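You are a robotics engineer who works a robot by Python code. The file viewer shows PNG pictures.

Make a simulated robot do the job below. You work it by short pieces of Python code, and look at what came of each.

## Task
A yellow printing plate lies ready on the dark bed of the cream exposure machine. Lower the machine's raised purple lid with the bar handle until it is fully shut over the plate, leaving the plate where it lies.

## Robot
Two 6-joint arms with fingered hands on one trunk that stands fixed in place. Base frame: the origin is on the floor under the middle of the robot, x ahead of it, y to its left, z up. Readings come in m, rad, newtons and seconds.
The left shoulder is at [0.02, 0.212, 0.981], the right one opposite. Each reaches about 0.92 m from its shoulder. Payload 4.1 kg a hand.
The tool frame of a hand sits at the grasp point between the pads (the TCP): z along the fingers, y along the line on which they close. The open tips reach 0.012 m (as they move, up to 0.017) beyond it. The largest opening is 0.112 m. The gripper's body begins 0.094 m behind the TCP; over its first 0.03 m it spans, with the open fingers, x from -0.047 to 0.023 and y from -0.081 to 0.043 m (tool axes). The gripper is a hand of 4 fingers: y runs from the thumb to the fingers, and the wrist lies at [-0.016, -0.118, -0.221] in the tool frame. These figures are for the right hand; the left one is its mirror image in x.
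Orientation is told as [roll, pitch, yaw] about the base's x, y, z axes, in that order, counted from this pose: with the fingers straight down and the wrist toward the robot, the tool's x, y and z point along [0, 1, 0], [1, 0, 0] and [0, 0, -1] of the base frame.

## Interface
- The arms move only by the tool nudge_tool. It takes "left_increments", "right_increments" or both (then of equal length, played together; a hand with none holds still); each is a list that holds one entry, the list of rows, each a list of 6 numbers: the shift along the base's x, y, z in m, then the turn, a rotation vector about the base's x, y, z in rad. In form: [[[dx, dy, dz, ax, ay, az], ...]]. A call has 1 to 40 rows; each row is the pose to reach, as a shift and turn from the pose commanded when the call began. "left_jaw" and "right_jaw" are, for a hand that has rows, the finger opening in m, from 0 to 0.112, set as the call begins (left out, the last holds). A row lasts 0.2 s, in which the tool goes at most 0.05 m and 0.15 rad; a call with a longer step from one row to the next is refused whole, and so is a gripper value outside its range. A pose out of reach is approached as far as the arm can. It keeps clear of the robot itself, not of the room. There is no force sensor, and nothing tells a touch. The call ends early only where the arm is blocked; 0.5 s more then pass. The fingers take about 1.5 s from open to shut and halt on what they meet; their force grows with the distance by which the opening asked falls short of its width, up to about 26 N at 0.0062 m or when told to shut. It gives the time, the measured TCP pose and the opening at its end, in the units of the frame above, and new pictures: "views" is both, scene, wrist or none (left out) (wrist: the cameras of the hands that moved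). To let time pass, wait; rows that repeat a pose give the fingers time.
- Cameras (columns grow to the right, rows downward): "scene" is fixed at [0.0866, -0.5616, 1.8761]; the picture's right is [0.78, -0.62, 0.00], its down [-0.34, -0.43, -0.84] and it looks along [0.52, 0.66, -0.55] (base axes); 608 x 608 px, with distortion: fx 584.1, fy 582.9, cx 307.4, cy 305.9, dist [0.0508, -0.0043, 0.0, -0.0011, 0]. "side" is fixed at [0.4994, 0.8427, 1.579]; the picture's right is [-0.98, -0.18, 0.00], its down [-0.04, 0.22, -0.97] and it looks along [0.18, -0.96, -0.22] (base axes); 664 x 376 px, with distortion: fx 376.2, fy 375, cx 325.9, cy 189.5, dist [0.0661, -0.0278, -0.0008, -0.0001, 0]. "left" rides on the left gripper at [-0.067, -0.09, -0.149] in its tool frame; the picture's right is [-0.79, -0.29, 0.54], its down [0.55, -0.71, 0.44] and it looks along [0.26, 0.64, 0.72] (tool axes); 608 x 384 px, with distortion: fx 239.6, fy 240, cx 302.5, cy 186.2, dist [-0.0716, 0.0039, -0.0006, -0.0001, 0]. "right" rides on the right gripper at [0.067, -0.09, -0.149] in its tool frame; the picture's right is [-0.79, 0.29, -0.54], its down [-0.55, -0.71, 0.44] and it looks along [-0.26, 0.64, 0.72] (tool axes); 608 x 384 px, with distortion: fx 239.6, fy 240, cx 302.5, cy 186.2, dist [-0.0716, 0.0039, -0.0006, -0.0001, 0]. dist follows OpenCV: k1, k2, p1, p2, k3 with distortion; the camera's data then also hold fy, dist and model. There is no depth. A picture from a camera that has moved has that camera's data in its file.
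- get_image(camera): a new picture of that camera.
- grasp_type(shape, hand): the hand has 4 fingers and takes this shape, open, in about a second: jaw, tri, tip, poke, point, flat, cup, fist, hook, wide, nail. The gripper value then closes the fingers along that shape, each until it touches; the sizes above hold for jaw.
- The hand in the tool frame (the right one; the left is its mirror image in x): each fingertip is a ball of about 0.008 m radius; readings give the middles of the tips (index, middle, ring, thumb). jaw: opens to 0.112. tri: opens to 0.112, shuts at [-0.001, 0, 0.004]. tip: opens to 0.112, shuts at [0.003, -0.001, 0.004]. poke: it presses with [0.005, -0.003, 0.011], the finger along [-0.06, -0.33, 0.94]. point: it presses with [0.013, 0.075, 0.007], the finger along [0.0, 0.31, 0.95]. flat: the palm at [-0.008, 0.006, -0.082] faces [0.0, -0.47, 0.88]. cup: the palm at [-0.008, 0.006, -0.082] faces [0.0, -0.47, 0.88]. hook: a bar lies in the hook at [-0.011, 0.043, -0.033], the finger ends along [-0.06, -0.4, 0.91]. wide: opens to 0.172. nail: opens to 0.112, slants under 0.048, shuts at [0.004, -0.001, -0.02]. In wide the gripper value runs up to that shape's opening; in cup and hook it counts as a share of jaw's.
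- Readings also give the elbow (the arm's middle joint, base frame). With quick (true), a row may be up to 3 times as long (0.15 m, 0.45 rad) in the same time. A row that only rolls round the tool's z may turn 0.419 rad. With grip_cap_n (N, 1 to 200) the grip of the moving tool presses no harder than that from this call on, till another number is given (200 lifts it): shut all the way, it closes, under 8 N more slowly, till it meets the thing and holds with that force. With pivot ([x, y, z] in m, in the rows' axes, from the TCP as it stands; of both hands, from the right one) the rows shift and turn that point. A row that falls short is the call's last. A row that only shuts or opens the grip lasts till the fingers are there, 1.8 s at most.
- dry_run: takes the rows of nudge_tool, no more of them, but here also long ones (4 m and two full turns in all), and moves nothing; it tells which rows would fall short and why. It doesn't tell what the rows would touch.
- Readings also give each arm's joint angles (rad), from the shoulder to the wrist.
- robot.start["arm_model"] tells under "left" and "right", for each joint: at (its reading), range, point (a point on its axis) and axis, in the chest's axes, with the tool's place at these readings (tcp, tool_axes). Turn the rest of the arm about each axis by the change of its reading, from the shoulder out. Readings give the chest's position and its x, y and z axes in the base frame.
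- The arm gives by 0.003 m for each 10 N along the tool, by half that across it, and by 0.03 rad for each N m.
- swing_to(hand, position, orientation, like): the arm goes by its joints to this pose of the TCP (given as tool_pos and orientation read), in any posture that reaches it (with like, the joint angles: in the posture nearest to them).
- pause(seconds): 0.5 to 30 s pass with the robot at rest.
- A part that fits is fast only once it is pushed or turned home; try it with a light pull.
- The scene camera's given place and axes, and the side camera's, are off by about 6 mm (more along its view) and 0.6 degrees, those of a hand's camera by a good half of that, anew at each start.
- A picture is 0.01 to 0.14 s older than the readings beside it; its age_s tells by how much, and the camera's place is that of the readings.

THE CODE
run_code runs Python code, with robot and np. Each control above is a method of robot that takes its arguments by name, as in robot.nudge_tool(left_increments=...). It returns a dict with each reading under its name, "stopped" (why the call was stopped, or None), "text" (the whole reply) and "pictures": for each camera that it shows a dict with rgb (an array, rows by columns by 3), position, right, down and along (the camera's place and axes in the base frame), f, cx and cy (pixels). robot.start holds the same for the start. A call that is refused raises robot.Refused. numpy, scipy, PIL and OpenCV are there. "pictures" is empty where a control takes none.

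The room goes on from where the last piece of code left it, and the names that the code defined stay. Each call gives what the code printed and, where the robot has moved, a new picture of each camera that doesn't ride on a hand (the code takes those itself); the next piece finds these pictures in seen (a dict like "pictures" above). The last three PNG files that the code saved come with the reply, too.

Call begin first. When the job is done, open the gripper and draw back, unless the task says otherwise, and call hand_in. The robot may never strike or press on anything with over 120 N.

Request:
begin()

```text
The code runs in /workdir/runs/start0.
t: 0.0
left_tool_pos: [0.3955, 0.2105, 1.1826]
left_orientation: [-0.001, 0.002, -0.002]
left_opening: 0.1119
left_shape: jaw
left_fingertips: [[-0.0125, 0.0629, 0.0042], [0.011, 0.0638, 0.0032], [0.0336, 0.0641, 0.0003], [-0.0002, -0.0634, 0.0017]]
left_joint angles: [-0.637, -0.113, 0.0, 1.85, -0.698, 1.115, 0.74]
left_elbow: [0.0161, 0.3423, 1.3301]
right_tool_pos: [0.3958, -0.2119, 1.1831]
right_orientation: [0.001, 0.0, 0.0]
right_opening: 0.1118
right_shape: jaw
right_fingertips: [[0.012, 0.0632, 0.0041], [-0.0104, 0.0638, 0.004], [-0.0343, 0.064, 0.0004], [-0.0002, -0.0649, 0.0023]]
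right_joint angles: [-0.635, -0.113, 0.0, 1.85, -0.698, 1.115, 0.742]
right_elbow: [0.0153, -0.3415, 1.3324]
chest position: [-0.0001, 0.0006, 0.9804]
chest axes: [[1.0, 0.0, 0.0], [0.0, 1.0, 0.0], [0.0, 0.0, 1.0]]
at 0 s; pictures: scene, side
```

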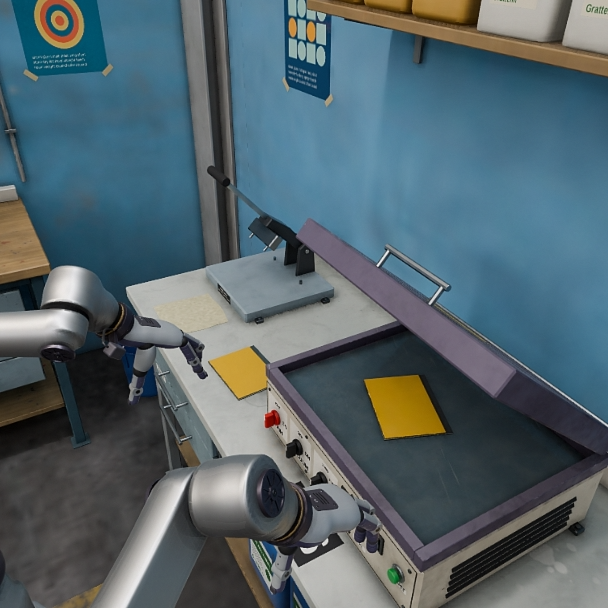

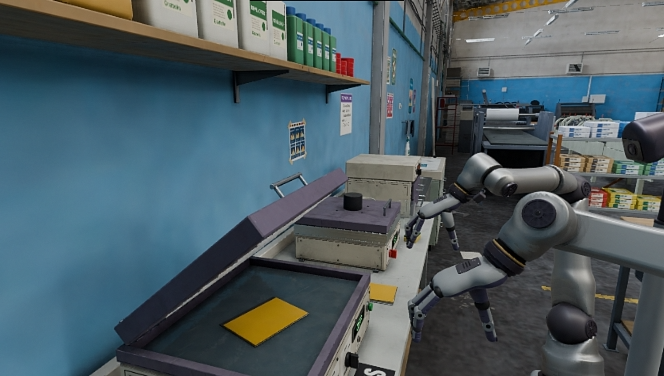

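```python
import cv2, json
from PIL import Image
print(robot.start.keys())
print(robot.start['arm_model'])
P={}
for c in ['scene','side','left','right']:
    r=robot.get_image(camera=c)
    p=r['pictures'][c]; P[c]=p
    print(c,{k:v for k,v in p.items() if k!='rgb'})
Image.fromarray(np.vstack([P['left']['rgb'],P['right']['rgb']])).resize((1216,1536),Image.LANCZOS).save('w.png')
Image.fromarray(P['scene']['rgb'][180:608,240:608]).resize((368*3,428*3),Image.LANCZOS).save('sc.png')
Image.fromarray(P['side']['rgb'][140:376,90:430]).resize((340*4,236*4),Image.LANCZOS).save('si.png')
```

```text
dict_keys(['stopped', 'text', 't', 'left_tool_pos', 'left_orientation', 'left_opening', 'left_shape', 'left_fingertips', 'left_joint angles', 'left_elbow', 'right_tool_pos', 'right_orientation', 'right_opening', 'right_shape', 'right_fingertips', 'right_joint angles', 'right_elbow', 'chest position', 'chest axes', 'pictures', 'arm_model'])
{'left': {'at': [-0.63635, -0.11432, 0.0, 1.8497, -0.69813, 1.11457, 0.74072], 'range': [[-2.25147, 2.25147], [-1.46608, 2.05949], [0.0, 0.0], [0.03491, 2.56563], [-2.86234, 2.86234], [-2.00713, 2.00713], [-3.00197, 3.00197]], 'point': [[0.02, 0.1566, -0.1514], [0.02, 0.2119, 0.0], [0.0098, 0.2571, 0.1016], [0.0149, 0.3437, 0.35], [0.091, 0.2981, 0.3891], [0.2763, 0.2284, 0.4235], [0.3184, 0.2283, 0.3676]], 'axis': [[0.0, 0.3429, 0.9394], [0.5942, 0.7555, -0.2758], [0.0, 0.0, 0.0], [0.5942, 0.7555, -0.2758], [-0.7934, 0.6068, -0.0471], [0.5399, 0.7374, 0.4058], [-0.6018, 0.0011, 0.7987]], 'slides': [False, False, False, False, False, False, False], 'tcp': [0.3944, 0.2117, 0.2021], 'tool_axes': [[0.0013, 1.0, -0.0004], [1.0, -0.0013, -0.0001], [-0.0001, -0.0004, -1.0]]}, 'right': {'at': [-0.63565, -0.11414, 0.0, 1.84935, -0.69883, 1.11492, 0.74107],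 'range': [[-2.25147, 2.25147], [-1.46608, 2.05949], [0.0, 0.0], [0.03491, 2.56563], [-2.86234, 2.86234], [-2.00713, 2.00713], [-3.00197, 3.00197]], 'point': [[0.02, -0.1566, -0.1514], [0.02, -0.2119, 0.0], [0.0098, -0.2571, 0.1016], [0.0149, -0.3436, 0.35], [0.0911, -0.2981, 0.3891], [0.2764, -0.2285, 0.4235], [0.3185, -0.2285, 0.3676]], 'axis': [[0.0, 0.3429, -0.9394], [-0.5938, 0.7559, 0.2759], [0.0, 0.0, 0.0], [-0.5938, 0.7559, 0.2759], [0.7938, 0.6064, 0.047], [-0.5394, 0.7376, -0.4063], [0.6018, 0.0002, -0.7987]], 'slides': [False, False, False, False, False, False, False], 'tcp': [0.3946, -0.212, 0.2021], 'tool_axes': [[-0.0003, 1.0, -0.0001], [1.0, 0.0003, 0.0], [0.0, -0.0001, -1.0]]}}
scene {'position': array([ 0.0866, -0.5616,  1.8761]), 'right': array([ 0.7841, -0.6207,  0.    ]), 'down': array([-0.3409, -0.4307, -0.8356]), 'along': array([ 0.5187,  0.6552, -0.5493]), 'f': 584.1, 'cx': 307.4, 'cy': 305.9, 'fy': 582.9, 'dist': array([ 0.0508, -0.0043,  0.    , -0.0011,  0.    ]), 'model': 'radial', 'age_s': 0.084}
side {'position': array([0.4994, 0.8427, 1.579 ]), 'right': array([-0.9833, -0.1822,  0.    ]), 'down': array([-0.0408,  0.2202, -0.9746]), 'along': array([ 0.1776, -0.9583, -0.2239]), 'f': 376.2, 'cx': 325.9, 'cy': 189.5, 'fy': 375.0, 'dist': array([ 0.0661, -0.0278, -0.0008, -0.0001,  0.    ]), 'model': 'radial', 'age_s': 0.091}
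left {'position': array([0.3036, 0.1451, 1.3313]), 'right': array([-0.2881, -0.7916, -0.5388]), 'down': array([-0.7098,  0.5542, -0.4348]), 'along': array([ 0.6428,  0.2572, -0.7215]), 'f': 239.6, 'cx': 302.5, 'cy': 186.2, 'fy': 240.0, 'dist': array([-0.0716,  0.0039, -0.0006, -0.0001,  0.    ]), 'model': 'radial', 'age_s': 0.103}
right {'position': array([ 0.3044, -0.1438,  1.3319]), 'right': array([ 0.287 , -0.7926,  0.5381]), 'down': array([-0.7111, -0.5527, -0.4348]), 'along': array([ 0.6419, -0.2578, -0.7222]), 'f': 239.6, 'cx': 302.5, 'cy': 186.2, 'fy': 240.0, 'dist': array([-0.0716,  0.0039, -0.0006, -0.0001,  0.    ]), 'model': 'radial', 'age_s': 0.101}
at 0 s; pictures: w.png, sc.png, si.png
```

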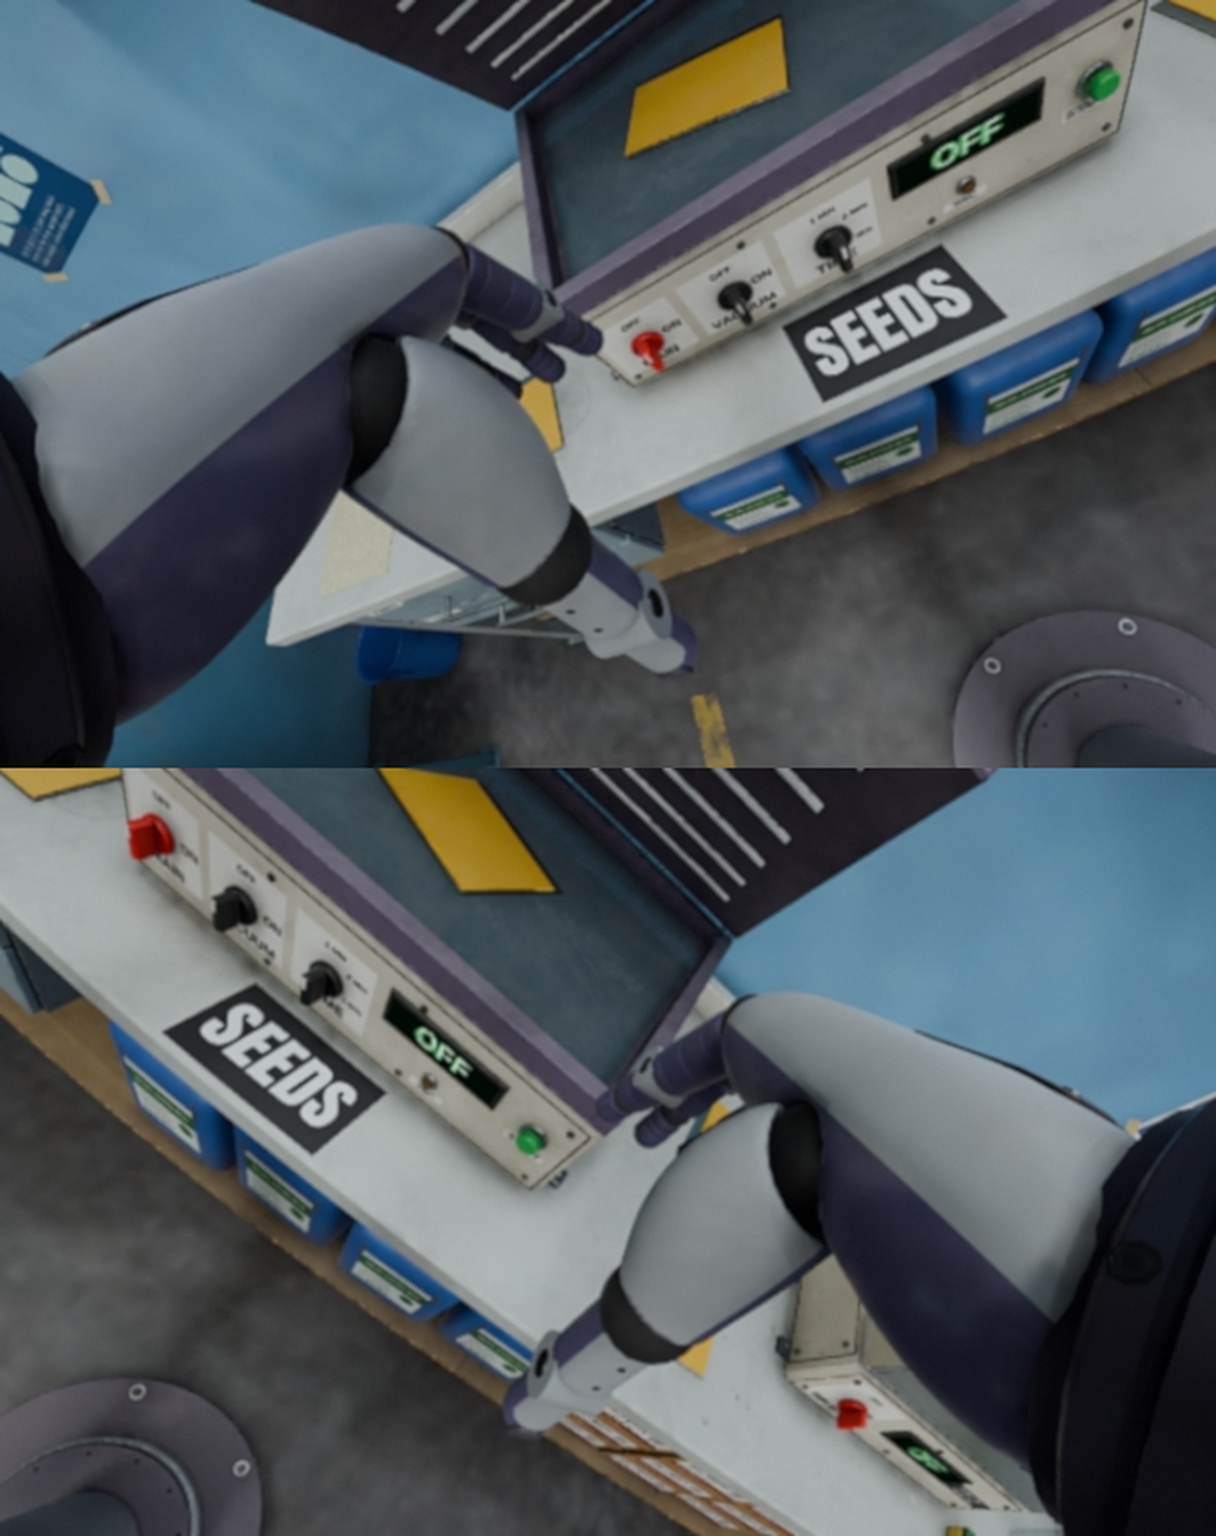

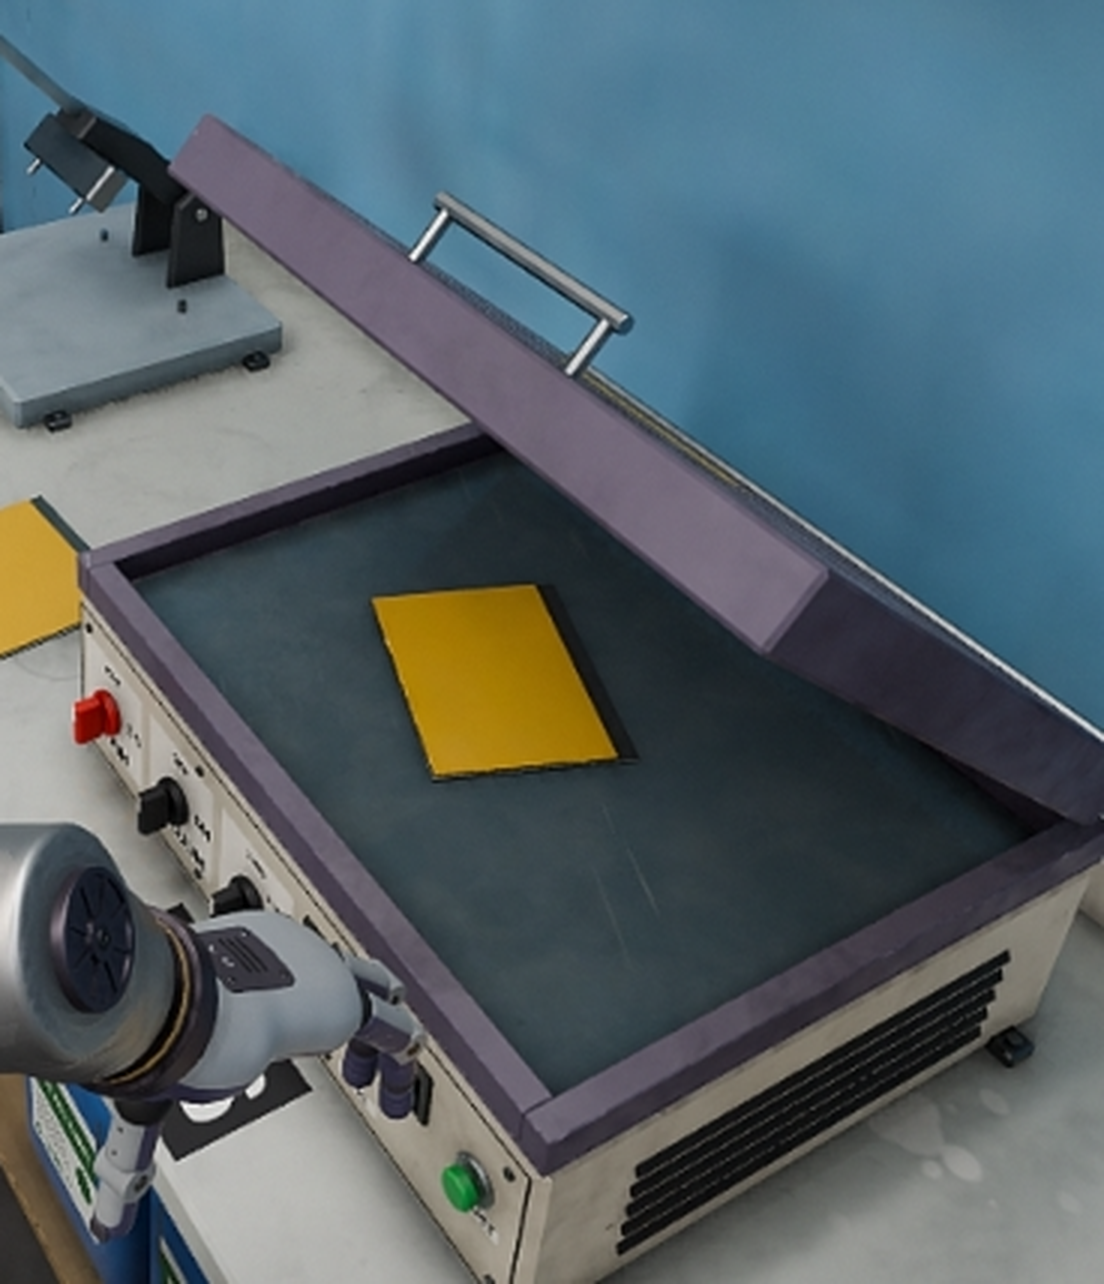

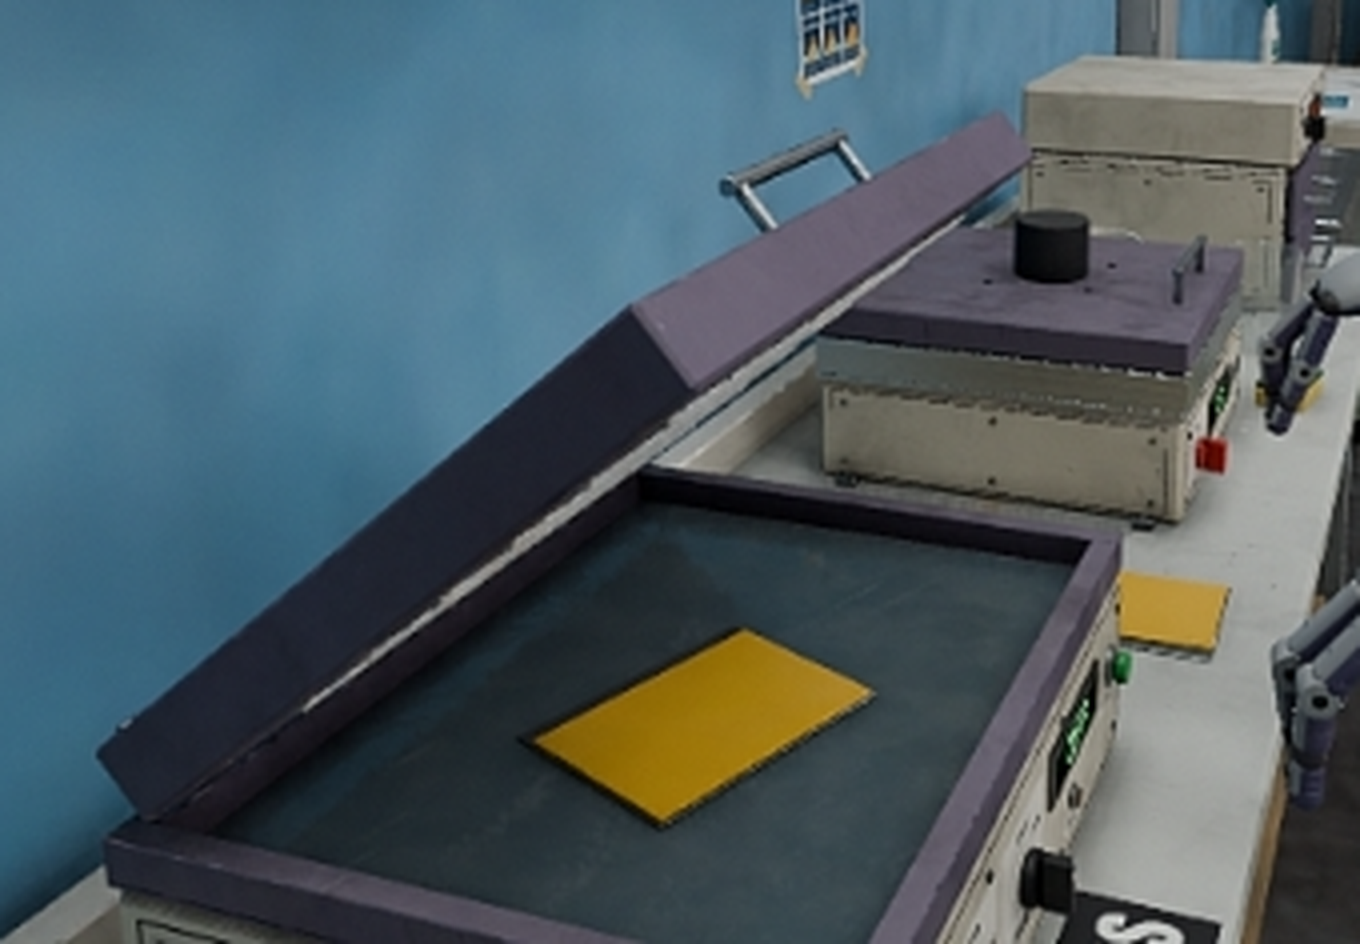

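```python
np.set_printoptions(precision=4,suppress=True)
def Kof(p): return np.array([[p['f'],0,p['cx']],[0,p['fy'],p['cy']],[0,0,1.]])
def Rof(p): return np.array([p['right'],p['down'],p['along']])
def ray(p,uv):
    n=cv2.undistortPointsIter(np.array([[uv]],float),Kof(p),np.array(p['dist'],float),None,None,(3,100,1e-9))[0,0]
    d=Rof(p).T@np.array([n[0],n[1],1]); return np.array(p['position']),d/np.linalg.norm(d)
def proj(p,X):
    X=np.atleast_2d(X); c=(X-p['position'])@Rof(p).T
    return cv2.projectPoints(c,np.zeros(3),np.zeros(3),Kof(p),np.array(p['dist'],float))[0][:,0]
def tri(rs):
    A=np.zeros((3,3));b=np.zeros(3)
    for o,d in rs:
        M=np.eye(3)-np.outer(d,d);A+=M;b+=M@o
    X=np.linalg.solve(A,b)
    return X,[round(float(np.linalg.norm(np.cross(X-o,d))),4) for o,d in rs]
sc=lambda u,v:(240+(u+.5)/3-.5,180+(v+.5)/3-.5)
si=lambda u,v:(90+(u+.5)/4-.5,140+(v+.5)/4-.5)
F={'hL':((441,200),(728,185)),'hR':((625,323),(841,136)),'lidTL':((208,115),(633,305)),'lidBL':((168,170),(693,390)),
'lidTR':((829,571),(1002,112)),'lidBR':((765,652),(1032,157)),'frFR':((545,1145),(1122,530)),
'inFR':((553,1097),(1090,541)),'inBR':((1065,820),(640,473)),'p1':((372,598),(660,824)),'p2':((433,778),(875,692)),'p3':((618,758),(745,628)),'p4':((537,585),(530,740)),'green':((460,1185),(1123,667))}
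X={}
for k,(a,b) in F.items():
    X[k],e=tri([ray(P['scene'],sc(*a)),ray(P['side'],si(*b))]);print(k,X[k],e)
```

```text
hL [0.7637 0.0691 1.4008] [0.0007, 0.0007]
hR [ 0.7403 -0.0884  1.4006] [0.0004, 0.0004]
lidTL [0.7422 0.2613 1.3912] [0.0001, 0.0001]
lidBL [0.7142 0.2683 1.3572] [0.0002, 0.0002]
lidTR [ 0.6621 -0.2677  1.3899] [0.0008, 0.0008]
lidBR [ 0.6368 -0.2621  1.3557] [0.0012, 0.0012]
frFR [ 0.5581 -0.2505  1.0626] [0.0046, 0.0046]
inFR [ 0.5822 -0.2336  1.0597] [0.0037, 0.0037]
inBR [ 0.9721 -0.2946  1.0586] [0.0043, 0.0043]
p1 [0.7927 0.1295 1.0425] [0.0024, 0.0024]
p2 [ 0.7039 -0.024   1.042 ] [0.0033, 0.0033]
p3 [ 0.8115 -0.0856  1.0428] [0.0042, 0.0042]
p4 [0.9    0.0664 1.0422] [0.0037, 0.0037]
green [ 0.5532 -0.204   0.9735] [0.0034, 0.0034]
at 0 s; pictures: none, as the robot has not moved
```

```python
from scipy.spatial.transform import Rotation as Rot
from scipy.optimize import least_squares
AM=robot.start['arm_model']; CH=np.array([0,0,0.981])
R0=np.array([[0,1,0],[1,0,0],[0,0,-1.]]).T
def fk(h,q,full=False):
    m=AM[h]; R=np.eye(3); t=np.zeros(3); pts=[]
    for i in range(7):
        ax=np.array(m['axis'][i]); p=np.array(m['point'][i])
        pts.append(R@p+t+CH)
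        if np.linalg.norm(ax)<.5: continue
        Ri=Rot.from_rotvec(ax/np.linalg.norm(ax)*(q[i]-m['at'][i])).as_matrix()
        t=R@(p-Ri@p)+t; R=R@Ri
    pos=R@np.array(m['tcp'])+t+CH; Rt=R@np.array(m['tool_axes']).T
    return (pos,Rt,np.array(pts)) if full else (pos,Rt)
idx=[0,1,3,4,5,6]
def ik(h,pos,Rt,q0=None):
    m=AM[h]; q0=np.array(m['at'] if q0 is None else q0,float); rg=np.array(m['range'])[idx]
    def res(x):
        q=np.zeros(7);q[idx]=x;p,R=fk(h,q)
        return np.r_[p-pos,0.3*Rot.from_matrix(R@Rt.T).as_rotvec()]
    s=least_squares(res,np.clip(q0[idx],rg[:,0]+1e-4,rg[:,1]-1e-4),bounds=(rg[:,0],rg[:,1]))
    q=np.zeros(7);q[idx]=s.x;return q,np.linalg.norm(s.fun)
yaw=np.radians(-8.5); fM=np.array([np.cos(yaw),np.sin(yaw),0]); aM=np.array([-np.sin(yaw),np.cos(yaw),0]); zM=np.array([0,0,1.])
def M2B(u,v,z): return u*fM+v*aM+z*zM
def B2M(X): return np.array([X@fM,X@aM,X[2]])
for k in X: print(k,B2M(X[k]))
def Rtool(tilt,yw=yaw,roll=0): # tilt (deg): fingers swung forward from straight down
    return Rot.from_euler('xyz',[roll,-np.radians(tilt),yw]).as_matrix()@R0
for h in ['left','right']:
  for v in [0.07,0.1,0.13]:
    out=[]
    for tilt in [30,40,45,50,55,60,65,70,80]:
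        q,e=ik(h,M2B(0.745,v,1.40),Rtool(tilt)); out.append((tilt,round(e,3),round(q[3],2)))
    print(h,v,[(a,float(b),float(c)) for a,b,c in out])
```

```text
hL [0.7451 0.1813 1.4008]
hR [0.7452 0.022  1.4006]
lidTL [0.6954 0.3681 1.3912]
lidBL [0.6667 0.371  1.3572]
lidTR [ 0.6943 -0.1669  1.3899]
lidBR [ 0.6685 -0.1651  1.3557]
frFR [ 0.589  -0.1652  1.0626]
inFR [ 0.6104 -0.1449  1.0597]
inBR [ 1.005  -0.1476  1.0586]
p1 [0.7648 0.2453 1.0425]
p2 [0.6997 0.0803 1.042 ]
p3 [0.8152 0.0353 1.0428]
p4 [0.8803 0.1987 1.0422]
green [ 0.5772 -0.12    0.9735]
left 0.07 [(30, 0.091, 0.41), (40, 0.06, 0.43), (45, 0.045, 0.44), (50, 0.03, 0.45), (55, 0.016, 0.45), (60, 0.002, 0.45), (65, 0.0, 0.76), (70, 0.0, 0.84), (80, 0.002, 0.89)]
left 0.1 [(30, 0.088, 0.41), (40, 0.056, 0.42), (45, 0.041, 0.43), (50, 0.026, 0.44), (55, 0.012, 0.45), (60, 0.0, 0.61), (65, 0.0, 0.82), (70, 0.0, 0.87), (80, 0.01, 0.9)]
left 0.13 [(30, 0.086, 0.4), (40, 0.054, 0.42), (45, 0.039, 0.43), (50, 0.024, 0.44), (55, 0.009, 0.45), (60, 0.0, 0.71), (65, 0.0, 0.86), (70, 0.0, 0.89), (80, 0.018, 0.9)]
right 0.07 [(30, 0.083, 0.43), (40, 0.052, 0.44), (45, 0.038, 0.44), (50, 0.023, 0.44), (55, 0.01, 0.44), (60, 0.0, 0.63), (65, 0.0, 0.85), (70, 0.0, 0.94), (80, 0.0, 1.03)]
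right 0.1 [(30, 0.091, 0.43), (40, 0.061, 0.44), (45, 0.047, 0.44), (50, 0.033, 0.44), (55, 0.02, 0.44), (60, 0.007, 0.43), (65, 0.0, 0.63), (70, 0.0, 0.8), (80, 0.0, 0.92)]
right 0.13 [(30, 0.1, 0.43), (40, 0.071, 0.44), (45, 0.057, 0.44), (50, 0.043, 0.44), (55, 0.031, 0.44), (60, 0.019, 0.43), (65, 0.008, 0.42), (70, 0.0, 0.51), (80, 0.0, 0.76)]
at 0 s; pictures: none, as the robot has not moved
```

```python
S={'last':robot.start}
def meas(h,r=None):
    r=r or S['last']; return np.array(r[h+'_tool_pos']),Rot.from_euler('xyz',r[h+'_orientation']).as_matrix()@R0
CMD={h:meas(h) for h in ['left','right']}
def rows_to(h,wps,step=0.03,ang=0.1):
    p0,Ra=CMD[h]; pc,Rc=p0,Ra; rows=[]
    for p,R in wps:
        rv=Rot.from_matrix(R@Rc.T).as_rotvec()
        n=max(1,int(np.ceil(max(np.linalg.norm(p-pc)/step,np.linalg.norm(rv)/ang))))
        for i in range(1,n+1):
            pi=pc+(p-pc)*i/n; Ri=Rot.from_rotvec(rv*i/n).as_matrix()@Rc
            rows.append([float(x) for x in np.r_[pi-p0,Rot.from_matrix(Ri@Ra.T).as_rotvec()]])
        pc,Rc=p,R
    return rows
def show(h,r=None):
    r=r or S['last'];p,R=meas(h,r)
    print('t',r['t'],'stopped',r['stopped'],h,'M',B2M(p),'err',p-CMD[h][0],'rot err',Rot.from_matrix(R@CMD[h][1].T).as_rotvec(),'open',r[h+'_opening'],'q',r[h+'_joint angles'])
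def move(h,wps,step=0.03,ang=0.1,jaw=None,hold=0,**kw):
    rows=rows_to(h,wps,step,ang); rows+= [rows[-1]]*hold
    a={h+'_increments':[rows]}
    if jaw is not None:a[h+'_jaw']=jaw
    r=robot.nudge_tool(**a,**kw); S['last']=r; CMD[h]=wps[-1]; show(h,r)
    if r['stopped']: print(r['text'])
    return r
def dry(h,wps,**k):
    r=robot.dry_run(**{h+'_increments':[rows_to(h,wps,**k)]}); print(r['text'])
def pic(c): return robot.get_image(camera=c)['pictures'][c]
def crop(p,x0,y0,x1,y1,s,name=None):
    im=Image.fromarray(p['rgb'][y0:y1,x0:x1]).resize(((x1-x0)*s,(y1-y0)*s),Image.LANCZOS)
    if name: im.save(name)
    return im
w=[(M2B(0.50,0.20,1.42),Rtool(60))]
dry('left',w)
for t in np.linspace(0,1,5):
    p=CMD['left'][0]*(1-t)+w[0][0]*t; print(ik('left',p,Rtool(60*t,yaw*t)))
```

```text
every row is in reach
left fingertips at the last pose, as now bent (base frame): [[0.556, 0.108, 1.473], [0.56, 0.131, 1.474], [0.56, 0.154, 1.476], [0.493, 0.129, 1.364]]
(array([-0.6372, -0.1106,  0.    ,  1.8498, -0.7005,  1.1128,  0.7453]), np.float64(1.1225200422049083e-10))
(array([-0.7096, -0.1273,  0.    ,  1.8457, -0.9058,  0.9775,  0.8585]), np.float64(2.378861153251254e-10))
(array([-0.7184, -0.1247,  0.    ,  1.8576, -1.1663,  0.7958,  1.0194]), np.float64(2.2522558519832967e-10))
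(array([-0.649 , -0.0978,  0.    ,  1.8617, -1.5557,  0.5829,  1.3125]), np.float64(9.470683881688493e-11))
(array([-0.508 , -0.032 ,  0.    ,  1.7833, -2.199 ,  0.4073,  1.8715]), np.float64(1.5153909702553852e-09))
at 0 s; pictures: scene, side
```

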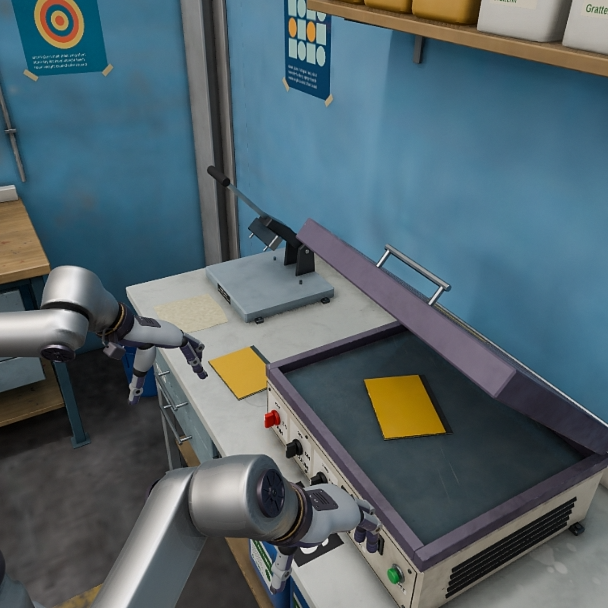

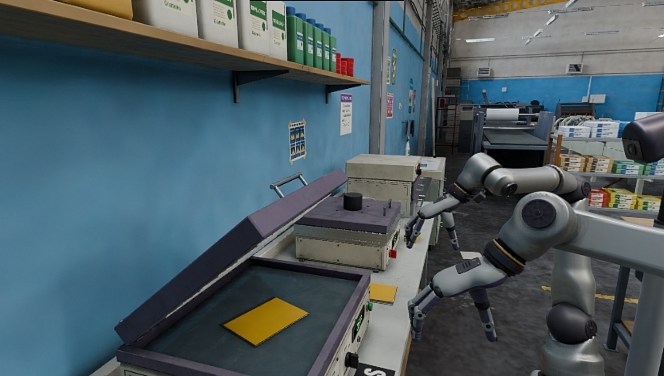

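```python
r=move('left',w,views='both')
pl=r['pictures']['left']; crop(pl,0,0,608,384,2,'w.png')
crop(r['pictures']['side'],240,80,500,260,5,'si.png')
crop(r['pictures']['scene'],40,100,480,380,3,'sc.png')
```

```text
t 2.9 stopped None left M [0.4986 0.2032 1.4199] err [-0.0009  0.0034 -0.0001] rot err [-0.0014  0.0044  0.0049] open 0.1115 q [-0.513, -0.033, 0.0, 1.782, -2.175, 0.412, 1.85]
Traceback (most recent call last):
  File "code5", line 4, in <module>
    crop(r['pictures']['side'],240,80,500,260,5,'si.png')
         ~~~~~~~~~~~~~^^^^^^^^
KeyError: 'side'
at 3 s; pictures: scene, side, w.png
```

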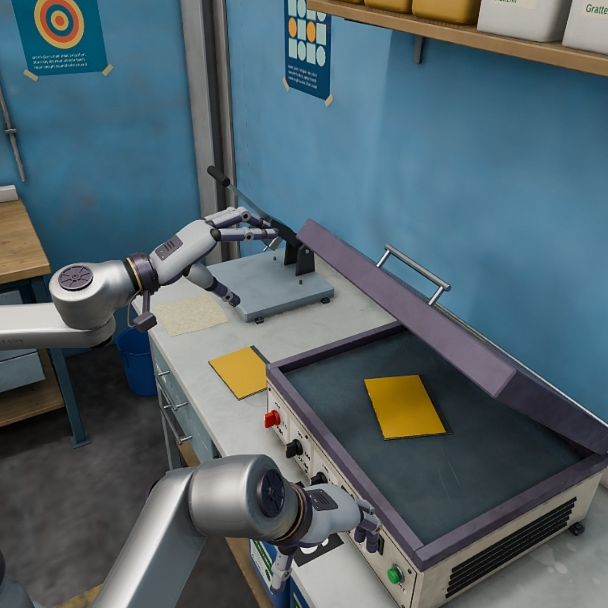

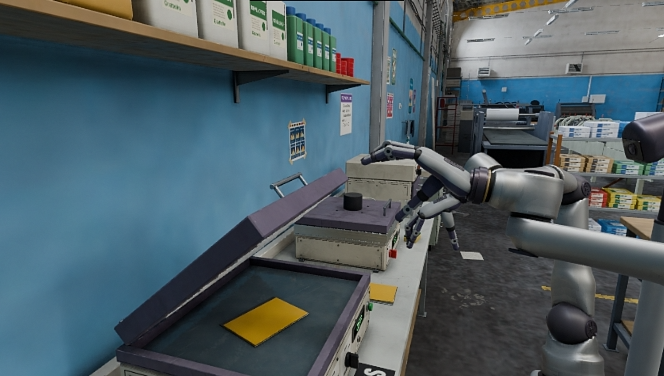

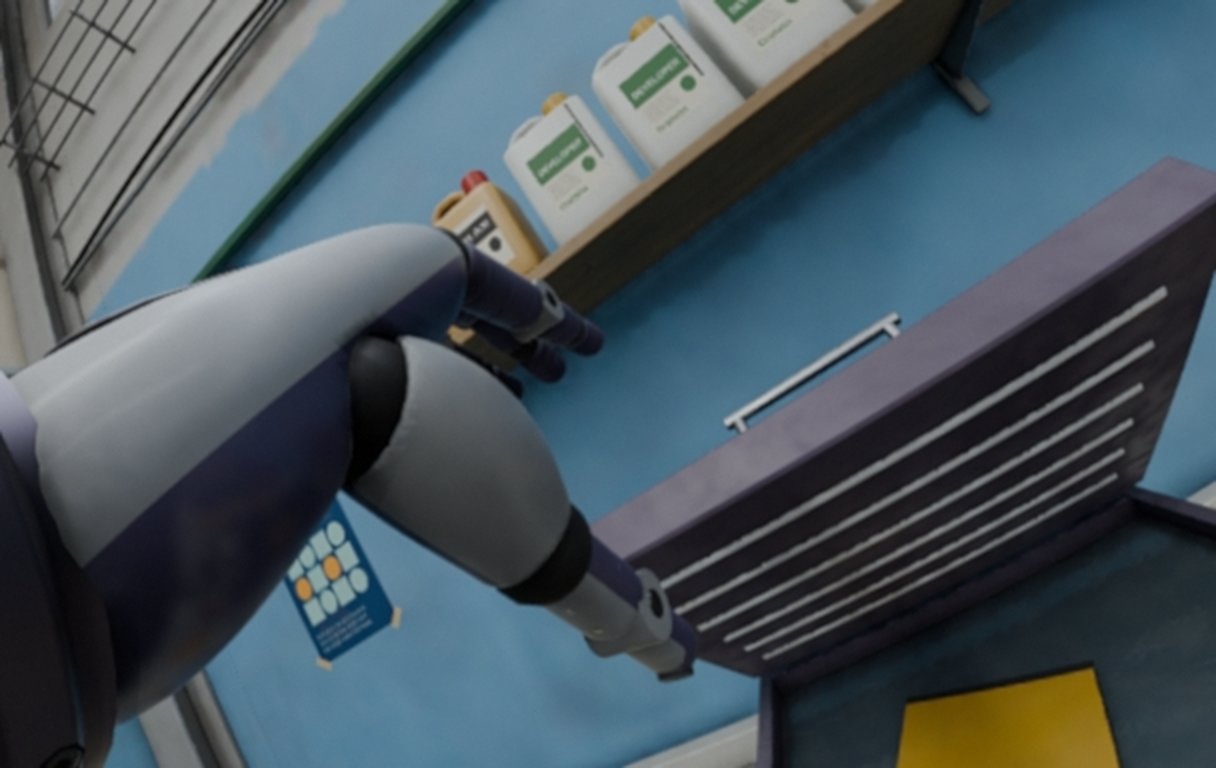

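```python
PL1=pl
def toolview(p,h,x=0.0,s=3000,yr=(-0.14,0.12),zr=(-0.24,0.06)):
    # rectified view onto tool y-z plane; right = +z, up = +y
    pos,R=meas(h)
    W=int((zr[1]-zr[0])*s);H=int((yr[1]-yr[0])*s)
    zz,yy=np.meshgrid(zr[0]+np.arange(W)/s,yr[1]-np.arange(H)/s)
    pts=pos+np.c_[np.full(zz.size,x),yy.ravel(),zz.ravel()]@R.T
    uv=proj(p,pts).reshape(H,W,2).astype(np.float32)
    im=cv2.remap(np.ascontiguousarray(p['rgb']),uv[...,0],uv[...,1],cv2.INTER_CUBIC)
    im=(255*(im/255.)**0.7).astype(np.uint8)
    for z in np.arange(-0.2,0.06,0.05):
        for y in np.arange(-0.1,0.12,0.05):
            cv2.circle(im,(int((z-zr[0])*s),int((yr[1]-y)*s)),2,(255,0,0) if abs(z)+abs(y)>1e-6 else (0,255,0),-1)
    return im
ims=[];ims2=[]
def snap():
    print(S['last']['left_shape'],S['last']['left_opening'],S['last']['left_fingertips'])
    ims.append(toolview(pic('side'),'left',s=1800)); ims2.append(np.array(crop(pic('scene'),120,180,300,340,3)))
move('left',[CMD['left']],jaw=0.035,hold=5);snap()
S['last']=robot.grasp_type(shape='hook',hand='left');snap()
for j in [0.07,0.035,0.0]:
    move('left',[CMD['left']],jaw=j,hold=5);snap()
ims.append(ims[0]*0);ims2.append(ims2[0]*0)
Image.fromarray(np.vstack([np.hstack(ims[:3]),np.hstack(ims[3:])])).save('a.png')
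Image.fromarray(np.vstack([np.hstack(ims2[:3]),np.hstack(ims2[3:])])).save('b.png')
```

```text
t 5.7 stopped None left M [0.4985 0.2036 1.4202] err [-0.001   0.0038  0.0002] rot err [-0.0025  0.0036  0.0042] open 0.034 q [-0.511, -0.033, 0.0, 1.782, -2.176, 0.412, 1.852]
jaw 0.034 [[-0.0076, 0.0242, 0.0043], [0.0108, 0.0251, 0.0041], [0.0309, 0.0265, 0.0006], [-0.0001, -0.0264, 0.0035]]
hook 0.0397 [[-0.0117, 0.0469, -0.0067], [0.0116, 0.0543, 0.0], [0.0329, 0.0469, -0.0046], [-0.0534, 0.0531, -0.0461]]
t 9.1 stopped None left M [0.4985 0.2036 1.4202] err [-0.001   0.0038  0.0002] rot err [-0.0025  0.0036  0.0042] open 0.0248 q [-0.511, -0.033, 0.0, 1.782, -2.176, 0.412, 1.852]
hook 0.0248 [[-0.0073, 0.0201, -0.0132], [0.0118, 0.0209, -0.0086], [0.0306, 0.017, -0.0133], [-0.0537, 0.0535, -0.0457]]
t 10.8 stopped None left M [0.4985 0.2036 1.4202] err [-0.001   0.0038  0.0002] rot err [-0.0025  0.0036  0.0042] open 0.0125 q [-0.511, -0.033, 0.0, 1.782, -2.176, 0.412, 1.852]
hook 0.0125 [[-0.0065, 0.0025, -0.0266], [0.0111, 0.0037, -0.0212], [0.0288, 0.0008, -0.027], [-0.0537, 0.0535, -0.0457]]
t 13.2 stopped None left M [0.4985 0.2036 1.4202] err [-0.001   0.0038  0.0002] rot err [-0.0025  0.0036  0.0042] open 0.0001 q [-0.511, -0.033, 0.0, 1.782, -2.176, 0.412, 1.852]
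hook 0.0001 [[-0.0057, -0.0159, -0.0542], [0.0104, -0.0181, -0.0512], [0.028, -0.0183, -0.0541], [-0.0437, 0.0578, -0.0476]]
at 13 s; pictures: scene, side, a.png, b.png
```

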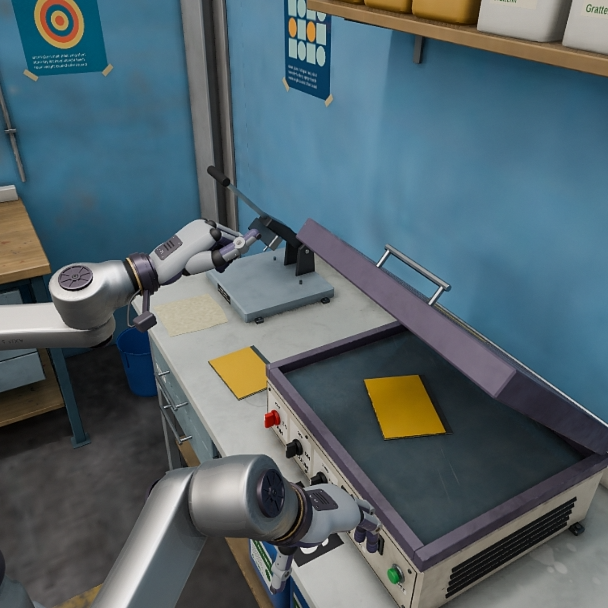

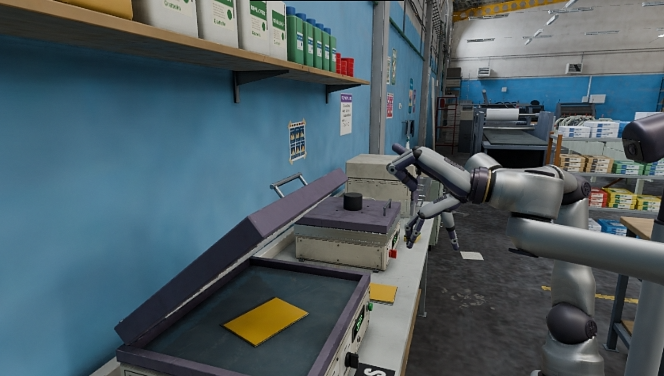

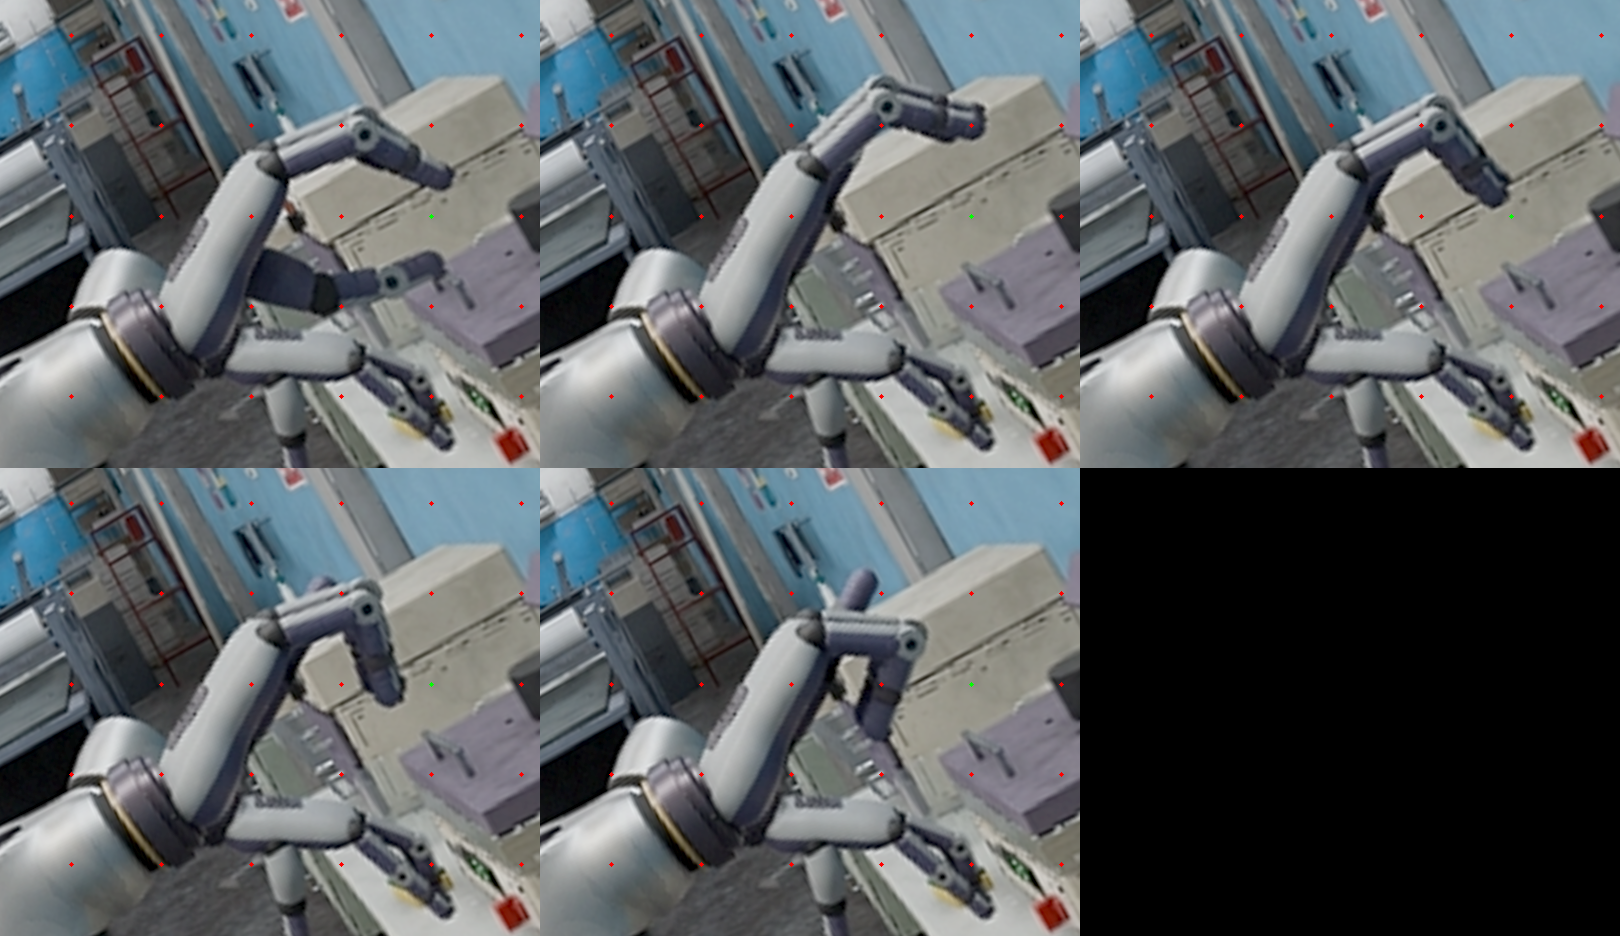

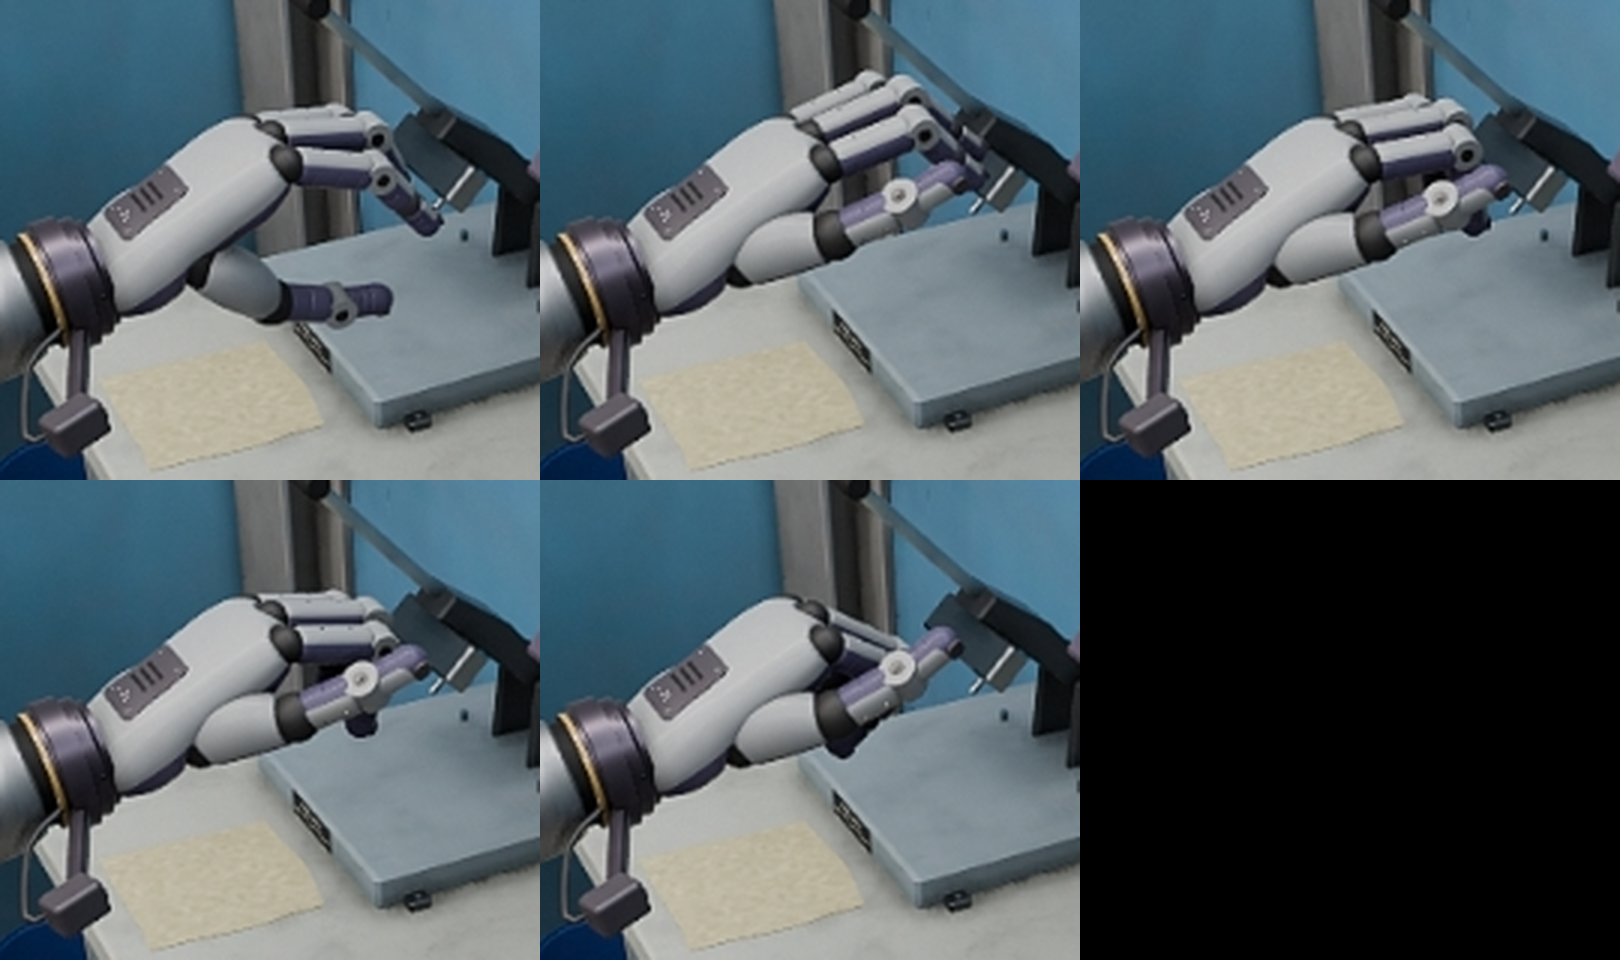

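```python
move('left',[CMD['left']],jaw=0.112,hold=4)
S['last']=robot.grasp_type(shape='jaw',hand='left'); print(S['last']['left_opening'],S['last']['left_fingertips'])
Image.fromarray(toolview(pic('side'),'left',s=3600)).save('a.png')
wl=lambda u,v:((u+.5)/2-.5,(v+.5)/2-.5)
for k,uv in {'hL':(726,424),'hR':(898,317),'lidTR':(1170,157)}.items():
    a,b=F[k]; Xk,e=tri([ray(P['scene'],sc(*a)),ray(P['side'],si(*b)),ray(PL1,wl(*uv))]);print(k,B2M(Xk),e)
# lid model
HU,HZ=1.025,1.062
def lid2M(s,n,th,hu=None,hz=None):
    hu=HU if hu is None else hu; hz=HZ if hz is None else hz
    c,sn=np.cos(np.radians(th)),np.sin(np.radians(th)); return hu-s*c+n*sn, hz+s*sn+n*c
def onplane(p,uv,z):
    o,d=ray(p,uv); return o+d*(z-o[2])/d[2]
for n_,c,uv in [('FL outer','scene',sc(82,553)),('FR outer','scene',sc(548,1143)),('BR','scene',sc(1100,828)),('BL outer','side',si(104,838)),('lid back bottom','side',si(145,820)),('FR outer','side',si(1123,530))]:
    print(n_,B2M(onplane(P[c],uv,1.06)))
def onv(p,uv,v):
    o,d=ray(p,uv); return o+d*(v-o@aM)/(d@aM)
for n_,uv in [('back bottom',(145,820)),('back top',(96,755)),('front top',(633,305)),('front bottom',(693,390)),('frame back top',(104,838))]:
    print(n_,B2M(onv(P['side'],si(*uv),0.369)))
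```

```text
t 14.9 stopped None left M [0.4985 0.2036 1.4202] err [-0.001   0.0038  0.0002] rot err [-0.0025  0.0036  0.0042] open 0.0398 q [-0.511, -0.033, 0.0, 1.782, -2.176, 0.412, 1.852]
0.105 [[-0.0117, 0.0629, 0.0029], [0.0107, 0.0628, 0.0036], [0.0337, 0.0591, -0.0003], [-0.0069, -0.059, 0.0034]]
hL [0.7447 0.1824 1.4025] [0.0025, 0.0008, 0.0031]
hR [0.7451 0.023  1.4021] [0.0021, 0.001, 0.0029]
lidTR [ 0.6952 -0.1646  1.3918] [0.0025, 0.0029, 0.0048]
FL outer [0.5932 0.3756 1.06  ]
FR outer [ 0.5871 -0.1648  1.06  ]
BR [ 1.0102 -0.1643  1.06  ]
BL outer [1.0316 0.3663 1.06  ]
lid back bottom [1.0234 0.3478 1.06  ]
FR outer [ 0.5944 -0.1752  1.06  ]
back bottom [0.9986 0.369  1.0797]
back top [1.0266 0.369  1.1121]
front top [0.6949 0.369  1.3916]
front bottom [0.6679 0.369  1.3565]
frame back top [1.0283 0.369  1.0626]
at 16 s; pictures: scene, side, a.png
```

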